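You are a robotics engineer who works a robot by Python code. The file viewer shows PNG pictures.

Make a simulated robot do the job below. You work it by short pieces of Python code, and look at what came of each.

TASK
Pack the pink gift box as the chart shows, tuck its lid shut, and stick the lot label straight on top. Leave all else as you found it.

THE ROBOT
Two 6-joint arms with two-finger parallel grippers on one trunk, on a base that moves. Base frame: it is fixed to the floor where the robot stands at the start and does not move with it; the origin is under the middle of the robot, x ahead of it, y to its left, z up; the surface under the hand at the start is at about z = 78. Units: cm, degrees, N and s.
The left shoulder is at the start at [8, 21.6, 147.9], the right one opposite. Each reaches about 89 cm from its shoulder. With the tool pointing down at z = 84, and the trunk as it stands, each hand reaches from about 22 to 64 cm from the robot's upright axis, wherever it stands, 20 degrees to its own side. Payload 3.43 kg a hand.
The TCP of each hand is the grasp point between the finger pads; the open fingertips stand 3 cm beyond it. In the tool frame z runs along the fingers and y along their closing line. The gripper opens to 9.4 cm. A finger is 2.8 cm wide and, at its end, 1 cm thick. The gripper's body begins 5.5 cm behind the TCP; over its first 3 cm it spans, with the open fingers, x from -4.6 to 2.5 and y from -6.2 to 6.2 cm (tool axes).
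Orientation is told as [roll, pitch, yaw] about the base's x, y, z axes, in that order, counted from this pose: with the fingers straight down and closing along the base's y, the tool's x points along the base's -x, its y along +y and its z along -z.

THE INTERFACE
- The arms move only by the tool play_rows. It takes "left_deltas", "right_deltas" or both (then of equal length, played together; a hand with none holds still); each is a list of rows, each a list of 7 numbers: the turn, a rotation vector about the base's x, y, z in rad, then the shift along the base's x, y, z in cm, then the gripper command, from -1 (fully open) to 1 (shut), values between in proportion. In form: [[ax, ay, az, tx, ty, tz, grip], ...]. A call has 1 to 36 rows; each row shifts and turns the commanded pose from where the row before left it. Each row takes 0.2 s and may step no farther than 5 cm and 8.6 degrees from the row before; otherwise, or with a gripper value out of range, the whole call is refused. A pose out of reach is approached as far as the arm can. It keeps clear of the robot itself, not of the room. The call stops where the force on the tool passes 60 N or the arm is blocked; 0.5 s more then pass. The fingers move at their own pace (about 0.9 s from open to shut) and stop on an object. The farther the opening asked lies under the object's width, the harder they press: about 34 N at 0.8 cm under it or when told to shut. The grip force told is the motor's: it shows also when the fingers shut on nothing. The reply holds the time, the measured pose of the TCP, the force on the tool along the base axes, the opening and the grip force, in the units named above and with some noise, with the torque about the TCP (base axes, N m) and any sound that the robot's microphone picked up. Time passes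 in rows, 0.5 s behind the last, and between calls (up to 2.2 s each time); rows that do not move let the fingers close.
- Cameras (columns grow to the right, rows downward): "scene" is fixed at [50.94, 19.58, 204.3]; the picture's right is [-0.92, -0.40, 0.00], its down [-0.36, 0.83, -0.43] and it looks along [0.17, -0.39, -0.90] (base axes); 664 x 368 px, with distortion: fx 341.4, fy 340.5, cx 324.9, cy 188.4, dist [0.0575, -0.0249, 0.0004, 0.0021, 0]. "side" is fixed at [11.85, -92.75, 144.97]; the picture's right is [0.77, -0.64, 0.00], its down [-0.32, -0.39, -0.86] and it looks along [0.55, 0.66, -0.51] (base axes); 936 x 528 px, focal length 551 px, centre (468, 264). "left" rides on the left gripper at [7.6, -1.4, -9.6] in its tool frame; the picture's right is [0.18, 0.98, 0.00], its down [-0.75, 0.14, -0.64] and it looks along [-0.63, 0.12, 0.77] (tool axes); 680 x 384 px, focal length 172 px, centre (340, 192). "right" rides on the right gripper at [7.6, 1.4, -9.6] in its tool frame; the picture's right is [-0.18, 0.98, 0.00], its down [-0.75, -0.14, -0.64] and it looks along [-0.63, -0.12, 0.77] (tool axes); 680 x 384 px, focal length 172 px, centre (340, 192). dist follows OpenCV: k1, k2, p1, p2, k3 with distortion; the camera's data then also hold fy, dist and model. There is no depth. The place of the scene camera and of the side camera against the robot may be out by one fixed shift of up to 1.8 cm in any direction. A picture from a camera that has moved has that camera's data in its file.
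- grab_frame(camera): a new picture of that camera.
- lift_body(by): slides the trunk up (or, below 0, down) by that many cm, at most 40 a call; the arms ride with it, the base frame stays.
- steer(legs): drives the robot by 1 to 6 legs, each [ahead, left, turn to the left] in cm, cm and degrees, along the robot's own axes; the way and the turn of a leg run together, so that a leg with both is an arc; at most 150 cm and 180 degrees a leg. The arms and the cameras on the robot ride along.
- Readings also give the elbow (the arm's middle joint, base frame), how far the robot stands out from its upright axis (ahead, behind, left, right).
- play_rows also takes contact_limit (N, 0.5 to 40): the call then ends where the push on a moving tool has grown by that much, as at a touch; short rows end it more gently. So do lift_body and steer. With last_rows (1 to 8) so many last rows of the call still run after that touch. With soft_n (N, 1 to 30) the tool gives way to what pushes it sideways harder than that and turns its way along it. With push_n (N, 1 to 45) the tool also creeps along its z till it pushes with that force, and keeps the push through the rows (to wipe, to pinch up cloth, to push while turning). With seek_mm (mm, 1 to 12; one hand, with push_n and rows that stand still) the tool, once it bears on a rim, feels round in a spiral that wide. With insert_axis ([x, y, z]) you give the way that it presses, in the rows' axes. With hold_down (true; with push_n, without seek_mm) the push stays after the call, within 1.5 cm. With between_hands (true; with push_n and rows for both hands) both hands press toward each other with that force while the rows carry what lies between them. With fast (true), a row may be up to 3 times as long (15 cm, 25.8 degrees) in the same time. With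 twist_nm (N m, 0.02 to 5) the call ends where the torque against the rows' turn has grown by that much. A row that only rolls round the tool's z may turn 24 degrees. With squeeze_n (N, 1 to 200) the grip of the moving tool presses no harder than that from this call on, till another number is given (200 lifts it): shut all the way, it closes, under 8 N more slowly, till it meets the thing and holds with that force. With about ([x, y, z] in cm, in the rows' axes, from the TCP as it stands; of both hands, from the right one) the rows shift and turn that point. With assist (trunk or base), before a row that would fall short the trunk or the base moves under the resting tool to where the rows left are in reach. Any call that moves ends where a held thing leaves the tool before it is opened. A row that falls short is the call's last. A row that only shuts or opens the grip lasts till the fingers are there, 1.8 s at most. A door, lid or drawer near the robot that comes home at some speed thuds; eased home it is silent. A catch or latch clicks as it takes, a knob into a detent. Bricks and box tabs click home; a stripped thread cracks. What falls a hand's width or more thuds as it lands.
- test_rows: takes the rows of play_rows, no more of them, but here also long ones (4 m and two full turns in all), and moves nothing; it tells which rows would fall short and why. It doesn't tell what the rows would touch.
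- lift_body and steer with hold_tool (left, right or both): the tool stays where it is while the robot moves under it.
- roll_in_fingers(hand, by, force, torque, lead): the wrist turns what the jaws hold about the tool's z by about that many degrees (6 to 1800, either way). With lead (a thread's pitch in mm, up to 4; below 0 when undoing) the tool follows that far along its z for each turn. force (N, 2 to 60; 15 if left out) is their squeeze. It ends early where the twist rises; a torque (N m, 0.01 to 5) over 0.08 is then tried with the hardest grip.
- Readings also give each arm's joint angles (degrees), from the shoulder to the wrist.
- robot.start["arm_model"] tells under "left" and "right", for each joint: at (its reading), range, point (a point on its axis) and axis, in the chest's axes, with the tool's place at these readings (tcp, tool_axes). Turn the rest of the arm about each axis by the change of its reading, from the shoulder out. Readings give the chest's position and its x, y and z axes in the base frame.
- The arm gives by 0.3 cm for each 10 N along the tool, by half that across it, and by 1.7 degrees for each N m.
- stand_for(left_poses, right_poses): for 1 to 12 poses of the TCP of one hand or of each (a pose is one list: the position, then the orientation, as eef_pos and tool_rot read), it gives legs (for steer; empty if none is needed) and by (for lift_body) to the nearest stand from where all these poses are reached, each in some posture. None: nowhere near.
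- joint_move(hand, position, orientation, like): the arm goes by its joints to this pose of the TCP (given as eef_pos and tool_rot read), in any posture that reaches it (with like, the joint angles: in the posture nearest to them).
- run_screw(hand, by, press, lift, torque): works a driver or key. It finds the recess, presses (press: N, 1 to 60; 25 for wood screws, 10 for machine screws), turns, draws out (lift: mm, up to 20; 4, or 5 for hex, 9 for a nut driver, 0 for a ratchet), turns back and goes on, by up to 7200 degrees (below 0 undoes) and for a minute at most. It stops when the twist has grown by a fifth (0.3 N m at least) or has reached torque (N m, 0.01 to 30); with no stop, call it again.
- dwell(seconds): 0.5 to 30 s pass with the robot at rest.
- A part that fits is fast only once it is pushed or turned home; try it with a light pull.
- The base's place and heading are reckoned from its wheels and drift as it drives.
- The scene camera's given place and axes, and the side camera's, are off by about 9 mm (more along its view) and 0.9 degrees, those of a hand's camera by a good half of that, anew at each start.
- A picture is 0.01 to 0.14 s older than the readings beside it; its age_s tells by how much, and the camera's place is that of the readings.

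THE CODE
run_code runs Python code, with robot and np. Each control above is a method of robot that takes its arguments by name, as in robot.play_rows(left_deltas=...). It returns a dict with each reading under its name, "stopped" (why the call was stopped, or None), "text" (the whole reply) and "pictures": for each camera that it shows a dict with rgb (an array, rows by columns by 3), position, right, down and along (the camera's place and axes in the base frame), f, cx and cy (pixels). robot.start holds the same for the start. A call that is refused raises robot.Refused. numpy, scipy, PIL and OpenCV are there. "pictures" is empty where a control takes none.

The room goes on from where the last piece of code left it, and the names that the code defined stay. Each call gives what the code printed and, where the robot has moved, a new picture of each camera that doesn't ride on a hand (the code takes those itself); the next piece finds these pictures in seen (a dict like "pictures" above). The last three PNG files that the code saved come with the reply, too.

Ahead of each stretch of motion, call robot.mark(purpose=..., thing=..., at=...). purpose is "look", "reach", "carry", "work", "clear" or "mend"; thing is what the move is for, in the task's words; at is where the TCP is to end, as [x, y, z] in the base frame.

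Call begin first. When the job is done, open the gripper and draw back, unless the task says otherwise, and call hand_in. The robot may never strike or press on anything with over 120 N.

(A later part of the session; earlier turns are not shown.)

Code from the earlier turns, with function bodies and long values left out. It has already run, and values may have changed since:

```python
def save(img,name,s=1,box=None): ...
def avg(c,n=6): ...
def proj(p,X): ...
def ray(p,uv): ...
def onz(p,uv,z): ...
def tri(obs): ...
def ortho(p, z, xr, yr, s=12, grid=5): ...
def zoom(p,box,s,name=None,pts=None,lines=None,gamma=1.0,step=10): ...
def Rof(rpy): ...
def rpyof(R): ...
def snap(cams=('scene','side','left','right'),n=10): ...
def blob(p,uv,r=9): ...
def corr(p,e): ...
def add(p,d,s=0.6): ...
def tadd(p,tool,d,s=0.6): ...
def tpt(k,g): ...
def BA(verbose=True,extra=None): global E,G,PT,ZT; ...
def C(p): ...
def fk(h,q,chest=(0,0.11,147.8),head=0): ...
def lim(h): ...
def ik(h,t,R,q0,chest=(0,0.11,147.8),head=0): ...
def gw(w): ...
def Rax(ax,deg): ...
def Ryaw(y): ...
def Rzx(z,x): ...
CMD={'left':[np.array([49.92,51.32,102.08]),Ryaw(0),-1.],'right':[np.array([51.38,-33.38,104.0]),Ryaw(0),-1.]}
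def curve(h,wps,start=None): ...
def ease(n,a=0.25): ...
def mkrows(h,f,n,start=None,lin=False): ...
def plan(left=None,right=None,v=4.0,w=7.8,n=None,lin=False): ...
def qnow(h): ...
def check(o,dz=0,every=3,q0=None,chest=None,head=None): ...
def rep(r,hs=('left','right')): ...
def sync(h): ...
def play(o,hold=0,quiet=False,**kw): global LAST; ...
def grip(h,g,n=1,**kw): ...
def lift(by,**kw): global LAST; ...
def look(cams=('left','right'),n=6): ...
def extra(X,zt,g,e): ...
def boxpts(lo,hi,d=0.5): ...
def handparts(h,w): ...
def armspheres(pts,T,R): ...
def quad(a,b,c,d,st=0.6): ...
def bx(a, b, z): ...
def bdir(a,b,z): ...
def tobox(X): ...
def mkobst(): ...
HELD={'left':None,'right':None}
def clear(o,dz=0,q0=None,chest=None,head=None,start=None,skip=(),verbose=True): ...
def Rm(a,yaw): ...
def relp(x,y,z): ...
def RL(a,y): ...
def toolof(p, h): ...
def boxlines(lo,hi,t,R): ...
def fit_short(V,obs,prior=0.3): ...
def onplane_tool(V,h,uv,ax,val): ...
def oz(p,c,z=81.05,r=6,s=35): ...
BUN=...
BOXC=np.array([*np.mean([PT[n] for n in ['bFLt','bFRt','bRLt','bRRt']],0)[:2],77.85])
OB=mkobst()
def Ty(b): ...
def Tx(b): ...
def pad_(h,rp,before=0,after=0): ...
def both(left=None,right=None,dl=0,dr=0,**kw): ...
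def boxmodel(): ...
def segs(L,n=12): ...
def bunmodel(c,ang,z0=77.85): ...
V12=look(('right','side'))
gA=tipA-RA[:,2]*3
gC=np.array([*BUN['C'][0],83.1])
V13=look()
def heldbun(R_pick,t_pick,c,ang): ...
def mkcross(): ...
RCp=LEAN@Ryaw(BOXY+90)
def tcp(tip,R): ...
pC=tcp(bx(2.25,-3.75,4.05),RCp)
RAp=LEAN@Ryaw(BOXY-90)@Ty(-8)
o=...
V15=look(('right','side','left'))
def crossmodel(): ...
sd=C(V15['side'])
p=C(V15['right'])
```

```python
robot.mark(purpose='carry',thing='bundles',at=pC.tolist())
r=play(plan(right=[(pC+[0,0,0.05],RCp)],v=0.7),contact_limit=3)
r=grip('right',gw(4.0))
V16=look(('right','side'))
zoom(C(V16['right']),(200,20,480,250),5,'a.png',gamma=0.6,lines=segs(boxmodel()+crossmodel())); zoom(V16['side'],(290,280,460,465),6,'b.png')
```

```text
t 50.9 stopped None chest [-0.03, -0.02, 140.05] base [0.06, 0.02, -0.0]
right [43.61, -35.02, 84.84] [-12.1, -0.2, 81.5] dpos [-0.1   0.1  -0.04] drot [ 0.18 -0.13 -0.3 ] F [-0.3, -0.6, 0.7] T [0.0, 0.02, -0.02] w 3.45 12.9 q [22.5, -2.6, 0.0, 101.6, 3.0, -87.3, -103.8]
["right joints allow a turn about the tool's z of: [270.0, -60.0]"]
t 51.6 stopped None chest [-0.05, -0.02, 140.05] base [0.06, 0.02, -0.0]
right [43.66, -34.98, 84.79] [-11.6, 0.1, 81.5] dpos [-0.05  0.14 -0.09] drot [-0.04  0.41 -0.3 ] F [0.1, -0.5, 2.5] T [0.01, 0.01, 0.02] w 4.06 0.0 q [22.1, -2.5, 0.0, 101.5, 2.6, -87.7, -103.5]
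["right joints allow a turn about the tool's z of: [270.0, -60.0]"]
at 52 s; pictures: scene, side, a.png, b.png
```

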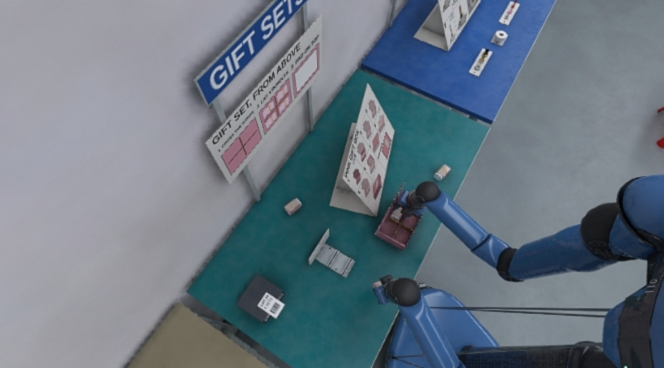

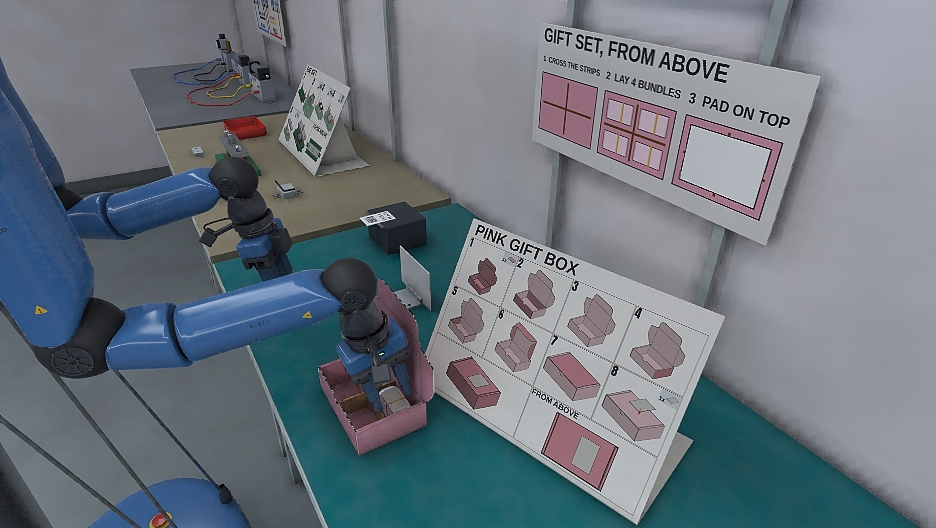

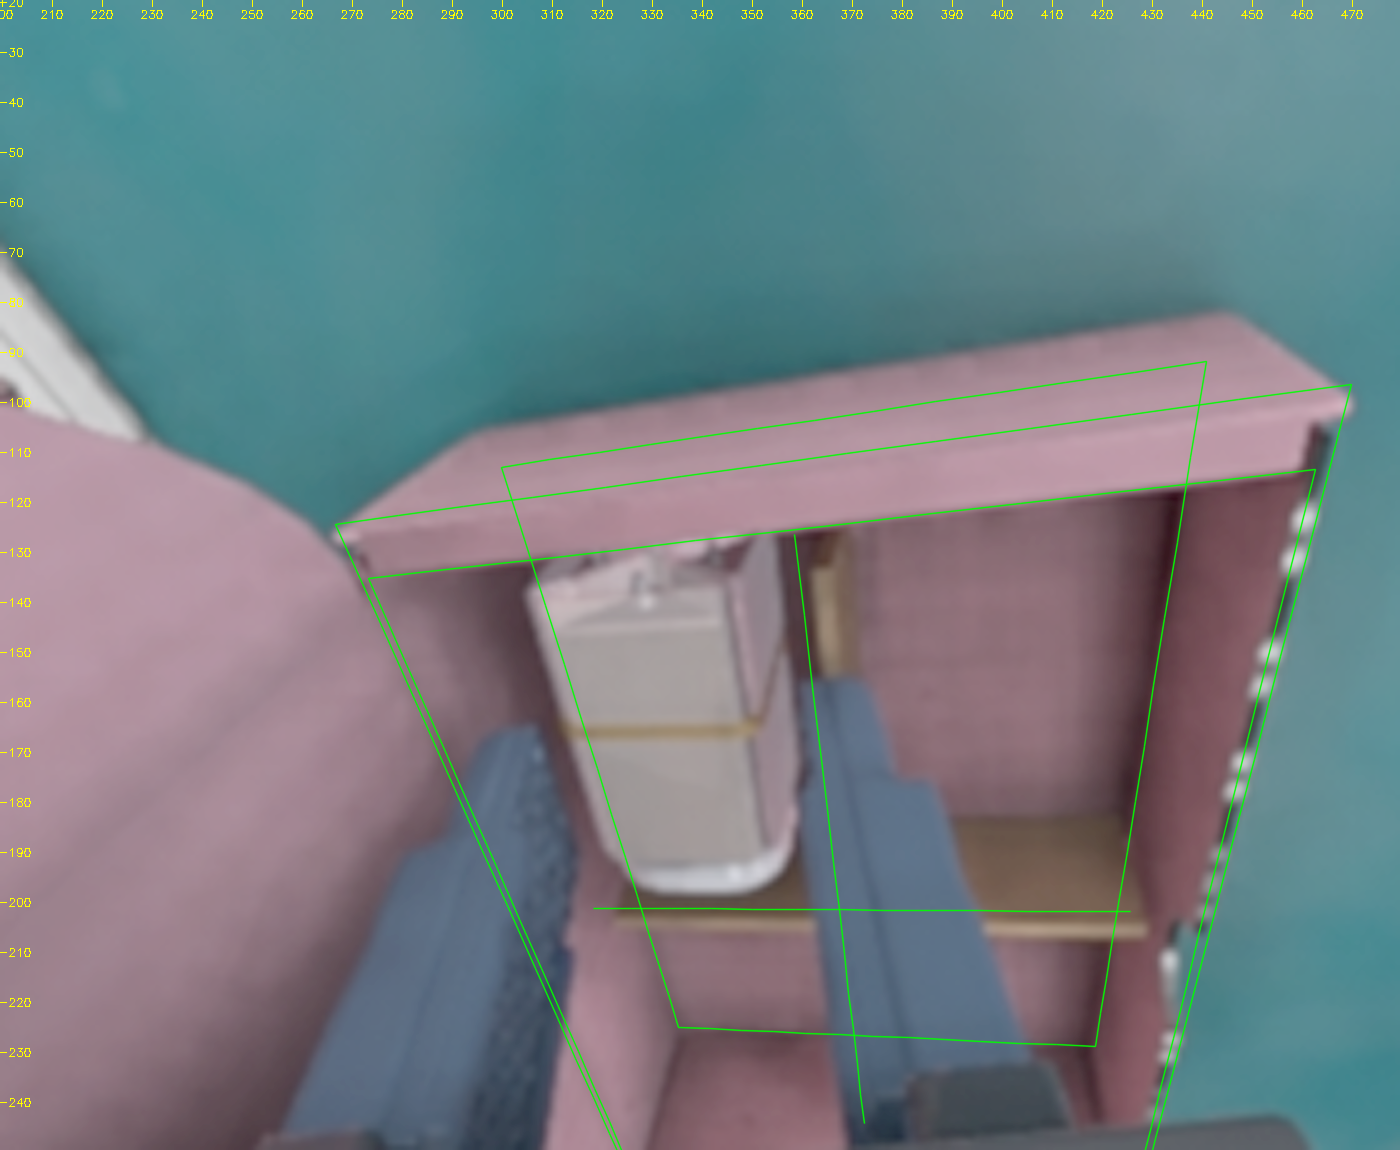

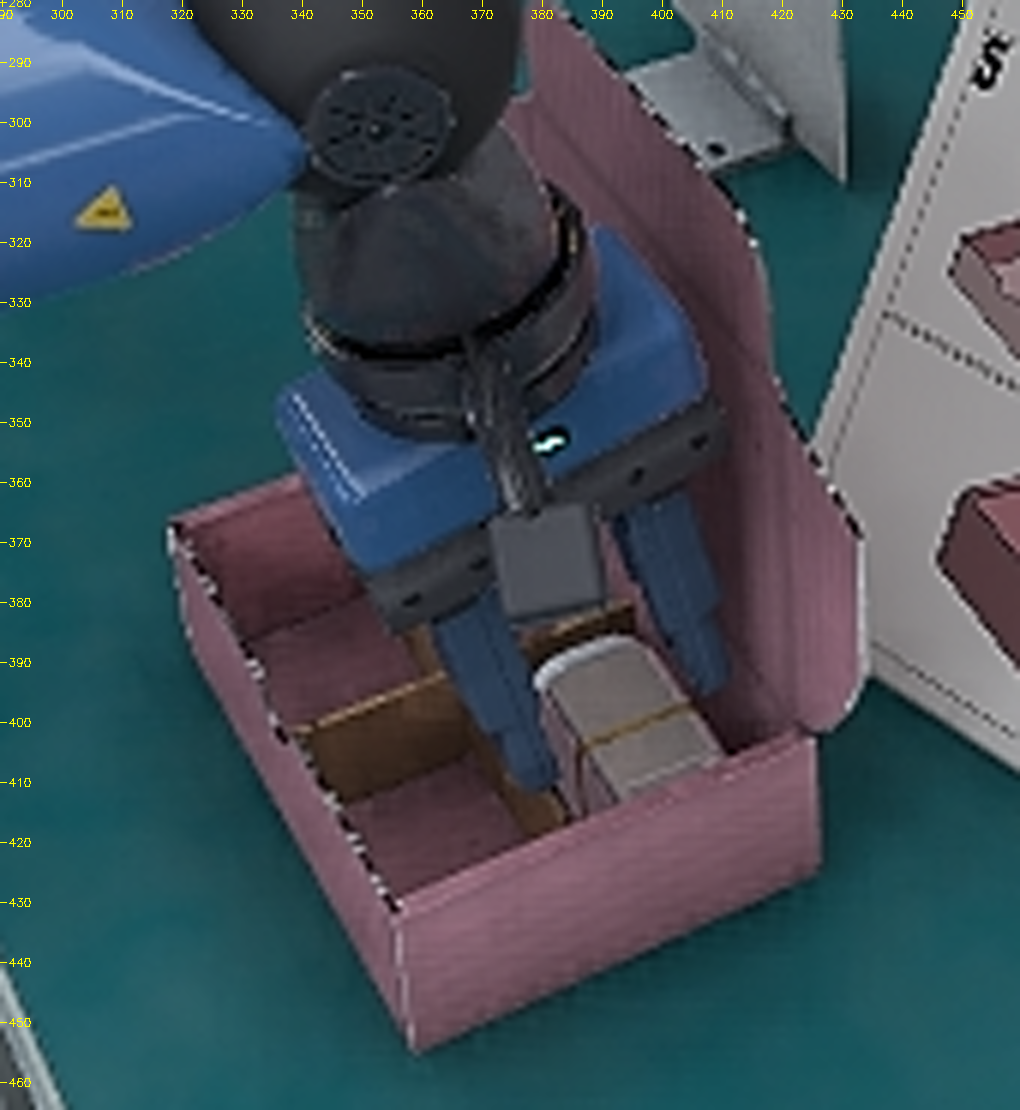

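```python
p=C(V16['right'])
for uv,z in [((470,100.5),5.05),((266,127),5.05),((460.5,114),5.05),((273,135.5),5.05),((364,133),3.45),((366.3,154),3.45),((323,203.7),3.45),((429,205.5),3.45),((416,230),0.2),((335,226),0.2),((312,165.5),3.45),((351,165),3.45),((340,198),3.3),((306,138),3.3)]: print(uv,tobox(onz(p,uv,77.85+z)))
sd=C(V16['side'])
for uv,z in [((339,402),3.45),((363,392.3),3.45),((394.5,380.3),3.45),((383,416.5),3.45),((356.3,432.5),5.05),((317.5,366.3),5.05)]: print('side',uv,tobox(onz(sd,uv,77.85+z)))
```

```text
(470, 100.5) [-5.72 -8.32  5.05]
(266, 127) [ 5.8  -8.35  5.05]
(460.5, 114) [-5.46 -7.73  5.05]
(273, 135.5) [ 5.56 -7.74  5.05]
(364, 133) [-0.34 -6.64  3.45]
(366.3, 154) [-0.36 -5.01  3.45]
(323, 203.7) [4.52 0.27 3.45]
(429, 205.5) [-5.3   0.34  3.45]
(416, 230) [-5.26  8.01  0.2 ]
(335, 226) [5.65 8.   0.2 ]
(312, 165.5) [ 4.32 -4.28  3.45]
(351, 165) [ 0.95 -4.13  3.45]
(340, 198) [ 2.62 -0.39  3.3 ]
(306, 138) [ 4.14 -6.65  3.3 ]
side (339, 402) [-5.24  0.29  3.45]
side (363, 392.3) [-1.13  0.29  3.45]
side (394.5, 380.3) [4.45 0.14 3.45]
side (383, 416.5) [-0.54 -6.23  3.45]
side (356.3, 432.5) [-5.68 -8.48  5.05]
side (317.5, 366.3) [-5.78  8.42  5.05]
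at 52 s; pictures: none, as the robot has not moved
```

```python
robot.mark(purpose='mend',thing='crossed strips',at=(CMD['right'][0]+bdir(0.08,-0.12,0)).tolist())
r=play(plan(right=[(CMD['right'][0]+bdir(0.08,-0.12,-0.03),RCp,gw(3.3))],n=2),hold=2)
V17=look(('right','side'))
zoom(C(V17['right']),(200,20,480,250),5,'a.png',gamma=0.6,lines=segs(boxmodel()+crossmodel())); zoom(V17['side'],(290,280,460,465),6,'b.png')
```

```text
t 52.7 stopped None chest [-0.04, -0.01, 140.05] base [0.06, 0.02, -0.0]
right [43.72, -35.2, 84.84] [-11.9, -0.2, 81.6] dpos [-0.05  0.05 -0.01] drot [ 0.21  0.07 -0.2 ] F [-0.3, -0.3, -0.2] T [0.0, 0.01, 0.0] w 3.35 0.1 q [22.5, -2.4, 0.0, 101.3, 3.0, -87.4, -103.8]
["right joints allow a turn about the tool's z of: [270.0, -60.0]"]
at 53 s; pictures: scene, side, a.png, b.png
```

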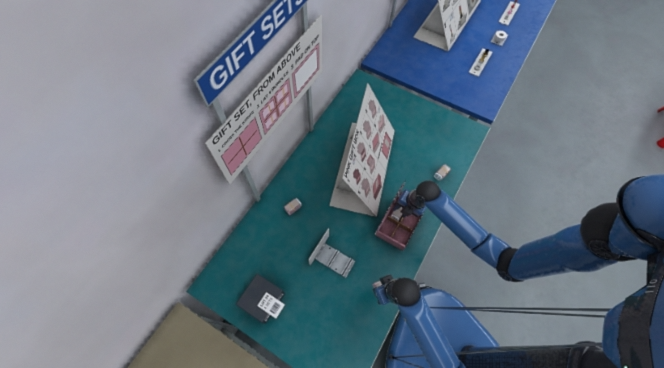

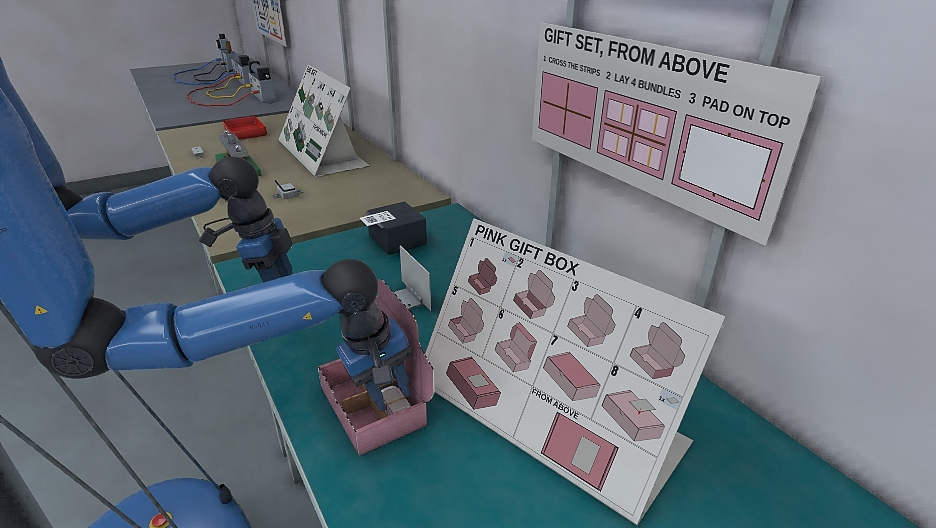

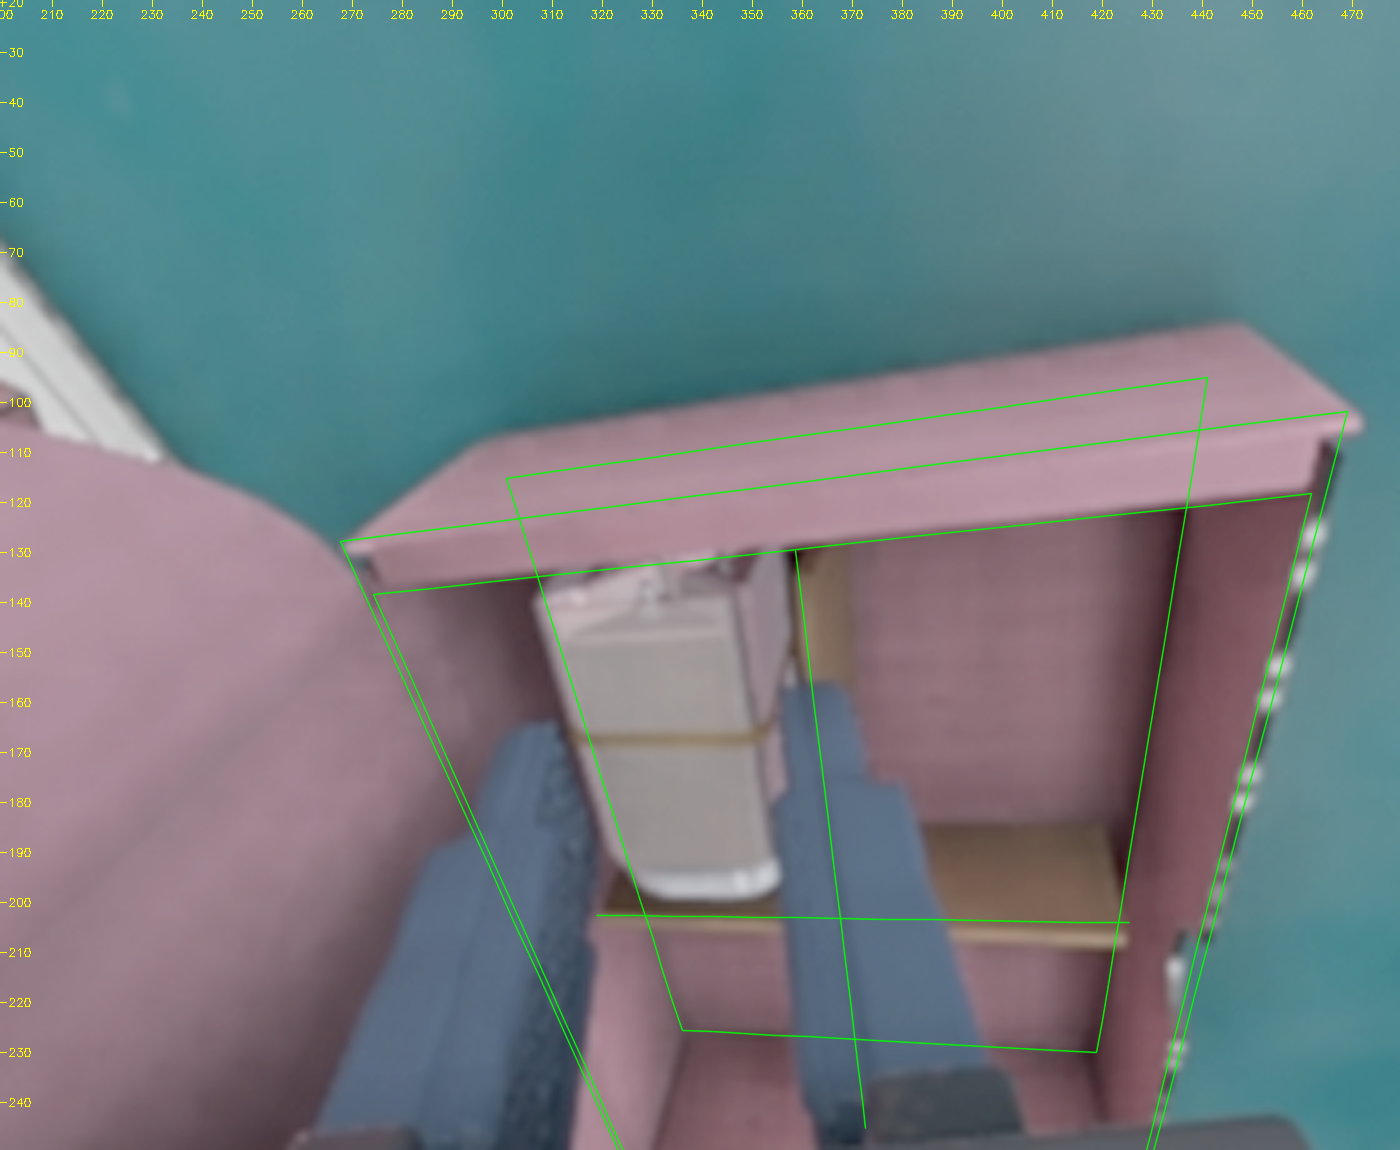

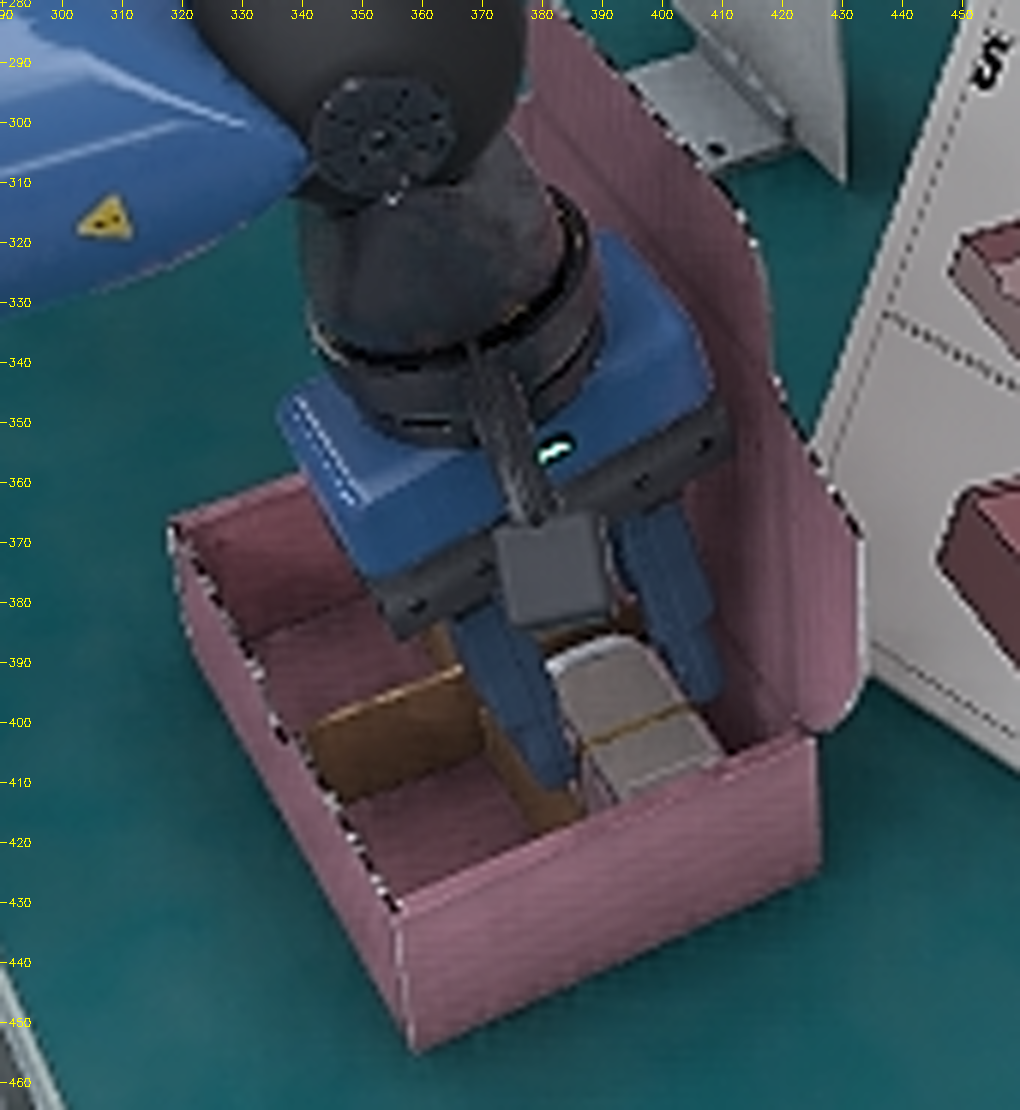

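```python
HELD['right']=None
OB['bunC']=boxpts((0.9,-6.7,0.2),(4.4,-0.5,3.6),0.3)@np.stack([bdir(1,0,0),bdir(0,1,0),bdir(0,0,1)])+BOXC
RD=Ryaw(BUN['D'][1]); gD=np.array([*BUN['D'][0],83.1])
pA=tcp(bx(2.3,3.85,4.45),RAp)
c0=CMD['right'][0]
o=both(right=[(c0+bdir(-0.5,-0.2,3.0),RCp,gw(3.3)),(bx(-2.5,-11,11.5),Rax(bdir(0,1,0),-6)@Ryaw(78),gw(4.5)),(gD+[0,0,5],RD,gw(5.4))],
       left=[((41,-14,90.6),Rax(bdir(0,1,0),-8)@Ryaw(-72)@Ty(-8)),(bx(-0.6,7.0,12.6),Rax(bdir(0,1,0),-11)@Ryaw(-92)@Ty(-8)),(pA+bdir(-0.4,0,4.3),RAp),(pA+bdir(-0.1,0,2.4),RAp)],dl=2)
q=clear(o)
print(robot.test_rows(left_deltas=o['left'][0].tolist(),right_deltas=o['right'][0].tolist())['text'])
sv={h:CMD[h] for h in CMD}
for h in o: CMD[h]=list(o[h][1][-1])
o2=plan(left=[(pA,RAp)],n=5); o2['left']=(o2['left'][0],[(t,R,gw(4.0)) for t,R,g in o2['left'][1]]); clear(o2,q0=q)
CMD.update(sv)
```

```text
13 rows {'left/-dq': (-11.2, 10), 'left/fing/lid': (2.3, 12), 'left/body/lid': (0.6, 12), 'left/held/lid': (1.3, 12), 'left/arm/lid': (3.3, 12), 'left/fing/walls': (2.9, 12), 'left/held/walls': (0.8, 11), 'left/fing/cross': (3.2, 12), 'left/held/cross': (1.1, 12), 'left/fing/bunC': (4.4, 12), 'left/held/bunC': (1.4, 12), 'left/held/table': (4.1, 12), 'right/-dq': (-4.9, 4), 'right/fing/lid': (0.7, 0), 'right/body/lid': (0.5, 0), 'right/arm/lid': (3.0, 0), 'right/fing/walls': (0.8, 0), 'right/fing/cross': (0.9, 0), 'right/fing/bunC': (0.9, 0), 'right/fing/table': (4.2, 0)} {'left': [-54.0, 37.0, 49.0, -3.0, -72.0, -45.0], 'right': [56.0, 17.0, 84.0, -0.0, -101.0, -123.0]}
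every row is in reach
5 rows {'left/-dq': (-2.1, 3), 'left/fing/lid': (0.4, 4), 'left/body/lid': (0.5, 4), 'left/held/lid': (1.3, 0), 'left/arm/lid': (3.0, 4), 'left/fing/walls': (0.3, 4), 'left/held/walls': (0.8, 0), 'left/fing/cross': (0.4, 4), 'left/held/cross': (0.6, 1), 'left/fing/bunC': (3.1, 4), 'left/held/bunC': (1.3, 4), 'left/fing/table': (3.6, 4), 'left/held/table': (1.7, 4), 'right/-dq': (-0.0, 0)} {'left': [-54.0, 39.0, 42.0, -3.0, -66.0, -44.0]}
at 53 s; pictures: scene, side
```

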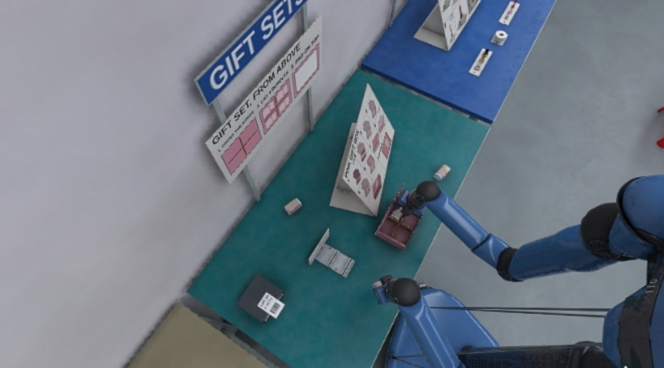

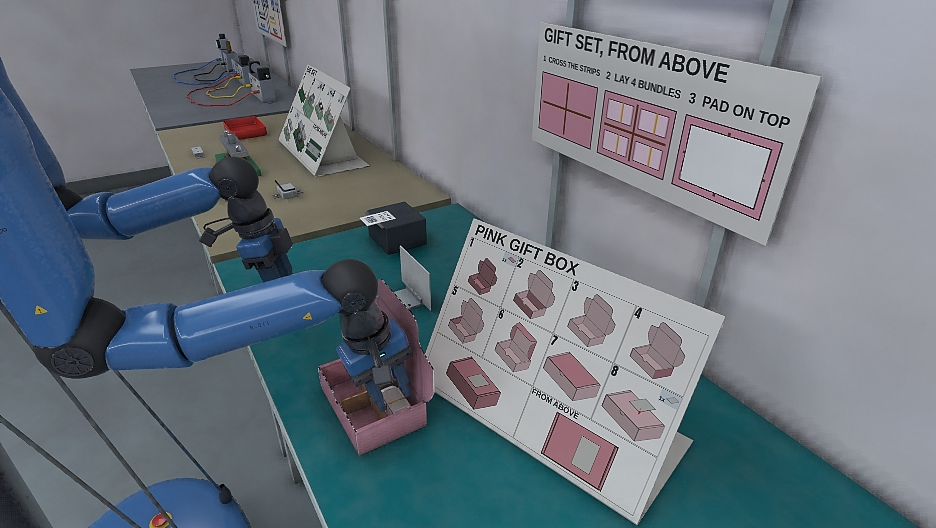

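```python
o=both(right=[(c0+bdir(-0.5,-0.2,3.0),RCp,gw(3.3)),(bx(-2.5,-11,11.5),Rax(bdir(0,1,0),-6)@Ryaw(78),gw(4.5)),(gD+[0,0,5],RD,gw(5.4))],
       left=[((41,-14,90.6),Rax(bdir(0,1,0),-8)@Ryaw(-72)@Ty(-8)),(bx(-0.6,7.0,12.7),Rax(bdir(0,1,0),-11)@Ryaw(-92)@Ty(-8)),(pA+bdir(-0.5,0,4.4),RAp),(pA+bdir(-0.1,0,2.4),RAp)],dl=2,v=3.2)
robot.mark(purpose='carry',thing='bundles',at=pA.tolist())
r=play(o)
V18=look(('right','side','left'))
zoom(C(V18['left']),(200,20,480,250),5,'a.png',gamma=0.6,lines=segs(boxmodel()+crossmodel())); zoom(V18['side'],(290,280,460,465),6,'b.png')
zoom(C(V18['right']),(280,70,400,200),8,'c.png',gamma=0.8,lines=bunmodel(*BUN['D']))
```

```text
t 56.7 stopped None chest [-0.03, -0.04, 140.05] base [0.06, 0.02, -0.0]
left [44.61, -27.2, 87.78] [12.3, -7.9, -99.8] dpos [-0.2  -0.03  0.17] drot [-0.11 -0.17  0.1 ] F [0.4, 0.1, -0.1] T [0.01, 0.0, 0.01] w 3.44 13.9 q [-54.0, 36.4, 0.0, 50.4, -3.1, -72.5, -44.3]
right [33.24, -59.56, 88.08] [0.0, -0.1, 67.5] dpos [-0.31 -0.06 -0.02] drot [ 0.09 -0.04 -0.  ] F [-0.5, -0.3, -0.3] T [0.01, -0.02, 0.0] w 5.93 0.0 q [56.2, 16.5, 0.0, 84.4, 0.0, -101.0, -123.8]
["left joints allow a turn about the tool's z of: [120.0, -210.0]", "right joints allow a turn about the tool's z of: [290.0, -40.0]"]
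at 57 s; pictures: scene, side, a.png, b.png, c.png
```

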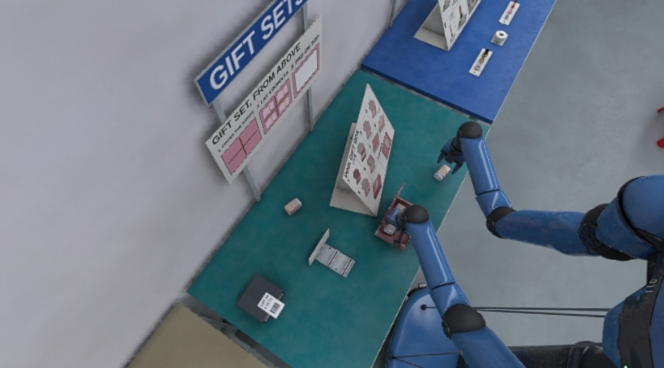

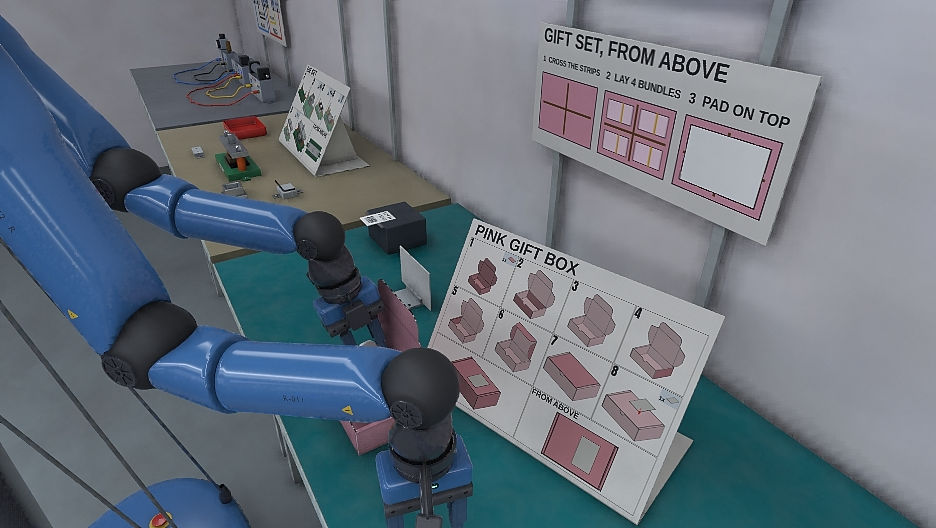

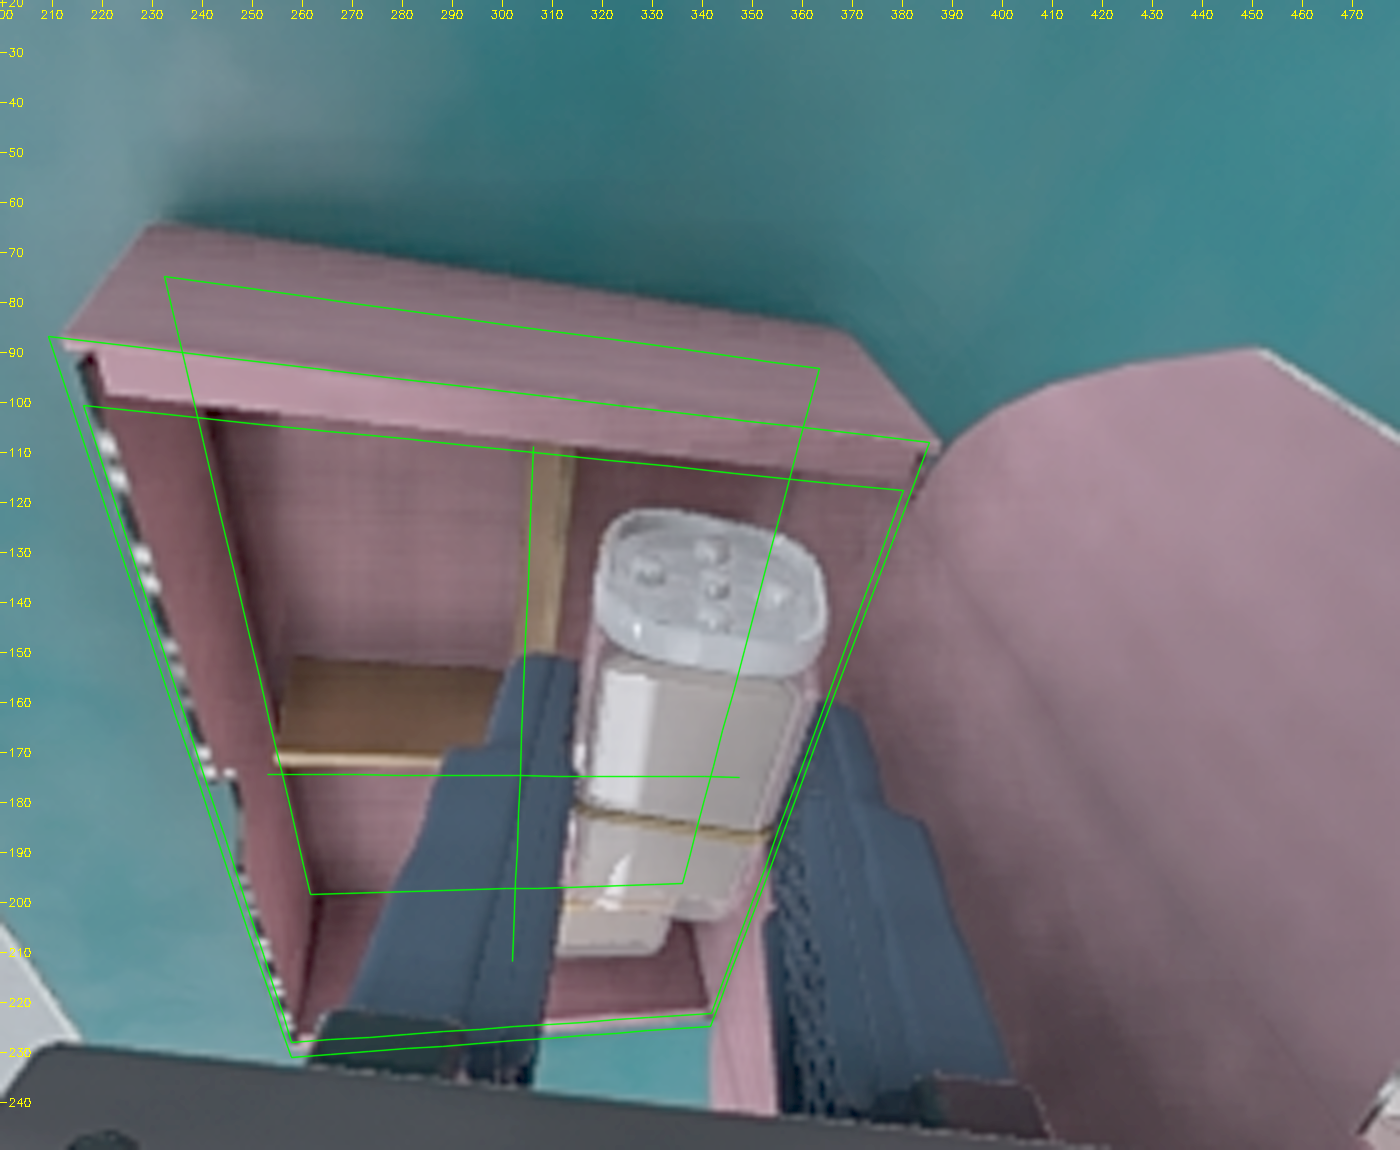

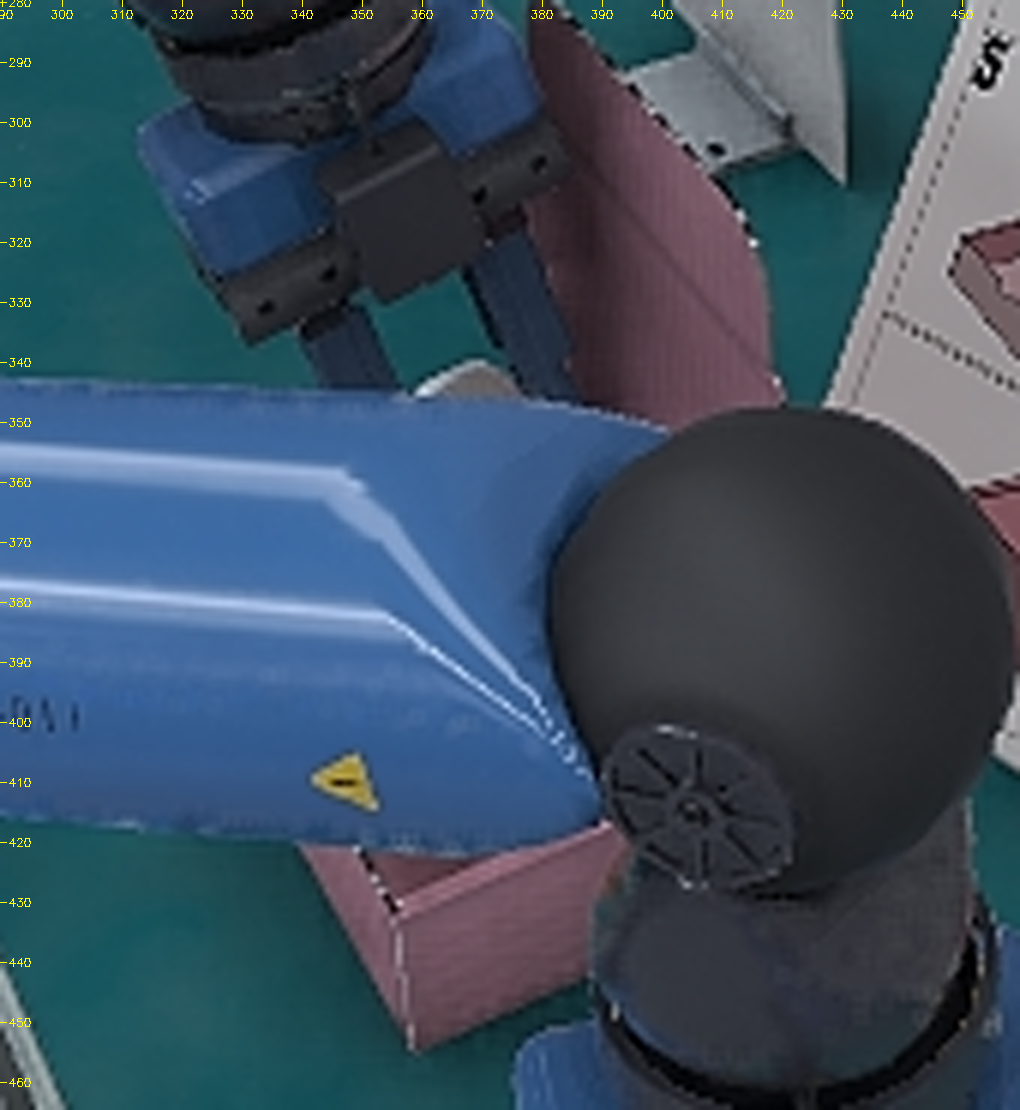

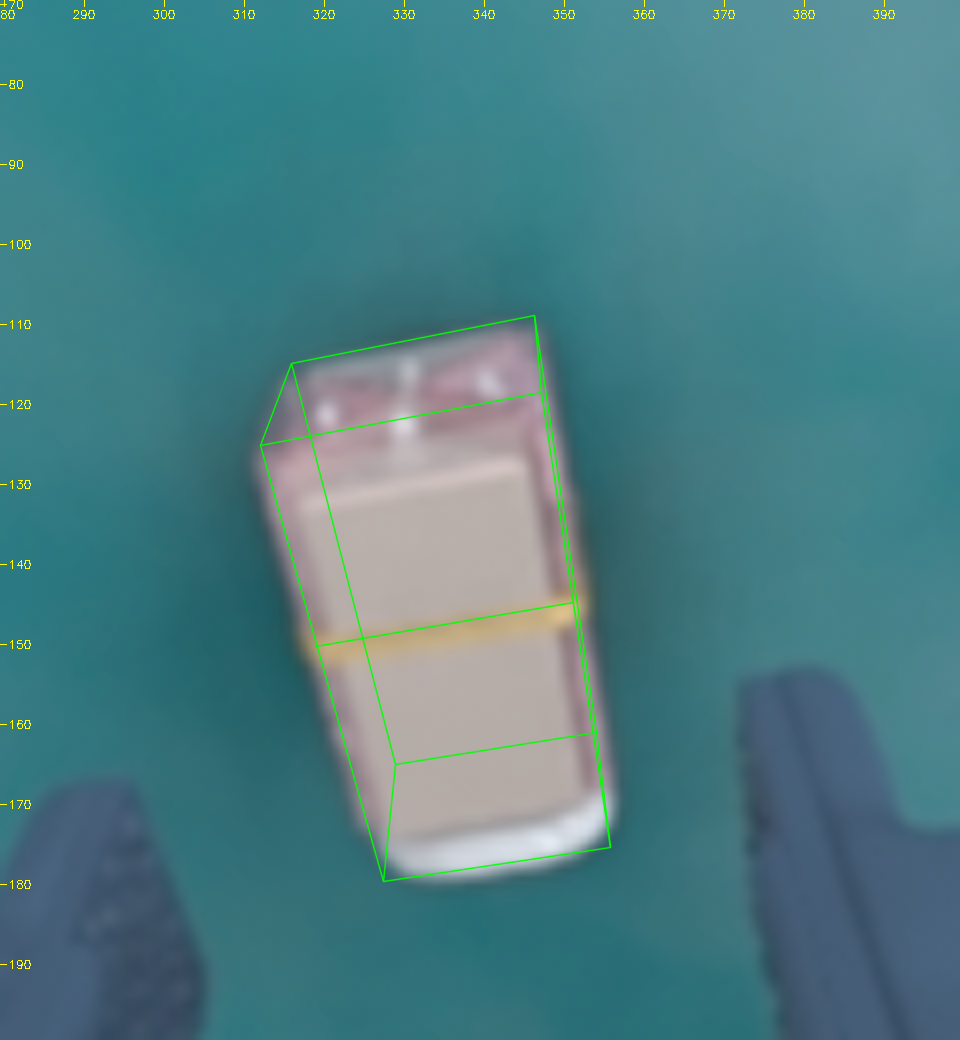

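```python
p=C(V18['left']); print(toolof(V18['left'],'left')[0]-CMD['left'][0])
for uv,z in [((211.5,88),5.05),((388,108.5),5.05),((220.5,98.5),5.05),((381,117),5.05),((259,227),5.05),((341.5,221),5.05),((254.5,171.2),3.45),((287,172.2),3.45),((306.3,112),3.45),((304.3,149),3.45),((263.5,199.5),0.2),((258,150.8),0.2),((300,153),0.2),((313,211),3.4),((332,210),3.4)]: print(uv,tobox(onz(p,uv,77.85+z)))
```

```text
[-0.04 -0.02  0.08]
(211.5, 88) [-5.57  8.46  5.05]
(388, 108.5) [5.89 8.5  5.05]
(220.5, 98.5) [-5.27  7.92  5.05]
(381, 117) [5.58 7.81 5.05]
(259, 227) [-5.37 -7.49  5.05]
(341.5, 221) [ 5.43 -7.4   5.05]
(254.5, 171.2) [-4.77  0.53  3.45]
(287, 172.2) [-1.7   0.43  3.45]
(306.3, 112) [0.   6.89 3.45]
(304.3, 149) [-0.04  3.4   3.45]
(263.5, 199.5) [-5.33 -8.01  0.2 ]
(258, 150.8) [-4.77  0.59  0.2 ]
(300, 153) [-0.25  0.51  0.2 ]
(313, 211) [ 1.51 -6.94  3.4 ]
(332, 210) [ 4.24 -6.93  3.4 ]
at 57 s; pictures: none, as the robot has not moved
```

```python
pA1=tcp(bx(2.35,3.95,4.4),RAp); pA2=tcp(bx(2.35,3.33,4.4),RAp)
robot.mark(purpose='carry',thing='bundles',at=pA2.tolist())
l1=plan(left=[(pA1+bdir(0,0,1.5),RAp),(pA1,RAp)],n=5)['left']
sv=CMD['left']; CMD['left']=list(l1[1][-1]); l2=plan(left=[(pA2,RAp)],n=3)['left']; CMD['left']=sv
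o={'left':(np.vstack([l1[0],l2[0]]),l1[1]+l2[1]),'right':plan(right=[(gD+[0.03,0,0],RD,gw(4.7))],n=8)['right']}
r=play(o)
r=play({'left':(np.array([[0]*6+[gw(4.0)]]),[(CMD['left'][0],CMD['left'][1],gw(4.0))]),'right':(np.array([[0]*6+[1.0]]),[(CMD['right'][0],CMD['right'][1],1.0)])})
V19=look(('right','left'))
zoom(C(V19['left']),(180,20,460,250),5,'a.png',gamma=0.6,lines=segs(boxmodel()+crossmodel()))
zoom(C(V19['right']),(280,90,400,220),8,'b.png',gamma=0.8)
```

```text
t 58.7 stopped None chest [-0.03, -0.06, 140.05] base [0.06, 0.02, -0.0]
left [44.81, -27.85, 85.01] [12.3, -7.9, -99.9] dpos [-0.08 -0.14 -0.15] drot [-0.11 -0.17 -0.  ] F [0.0, -0.4, -0.3] T [0.01, 0.02, 0.01] w 3.44 13.2 q [-54.3, 39.6, 0.0, 40.0, -3.4, -65.3, -43.6]
right [33.5, -59.47, 83.08] [0.0, 0.1, 67.6] dpos [-0.08  0.03 -0.02] drot [-0.09  0.04  0.1 ] F [-0.8, -0.5, 0.2] T [0.0, -0.02, -0.01] w 4.72 0.0 q [56.1, 16.3, 0.0, 75.6, -0.1, -91.8, -123.6]
["left joints allow a turn about the tool's z of: [120.0, -210.0]", "right joints allow a turn about the tool's z of: [290.0, -40.0]"]
t 60.3 stopped None chest [-0.04, -0.02, 140.05] base [0.06, 0.02, -0.0]
left [44.82, -27.81, 85.03] [12.2, -7.9, -99.8] dpos [-0.07 -0.1  -0.13] drot [-0.09 -0.07  0.09] F [0.4, -0.1, -0.4] T [0.01, 0.0, -0.03] w 4.01 0.1 q [-54.3, 39.6, 0.0, 40.0, -3.4, -65.4, -43.6]
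right [33.52, -59.45, 83.12] [0.1, 0.1, 67.6] dpos [-0.06  0.05  0.02] drot [-0.05  0.13  0.1 ] F [-0.4, -0.3, 0.7] T [0.01, 0.01, 0.0] w 3.45 12.7 q [56.0, 16.4, 0.0, 75.5, -0.2, -91.9, -123.5]
["left joints allow a turn about the tool's z of: [120.0, -210.0]", "right joints allow a turn about the tool's z of: [290.0, -40.0]"]
at 60 s; pictures: scene, side, a.png, b.png
```

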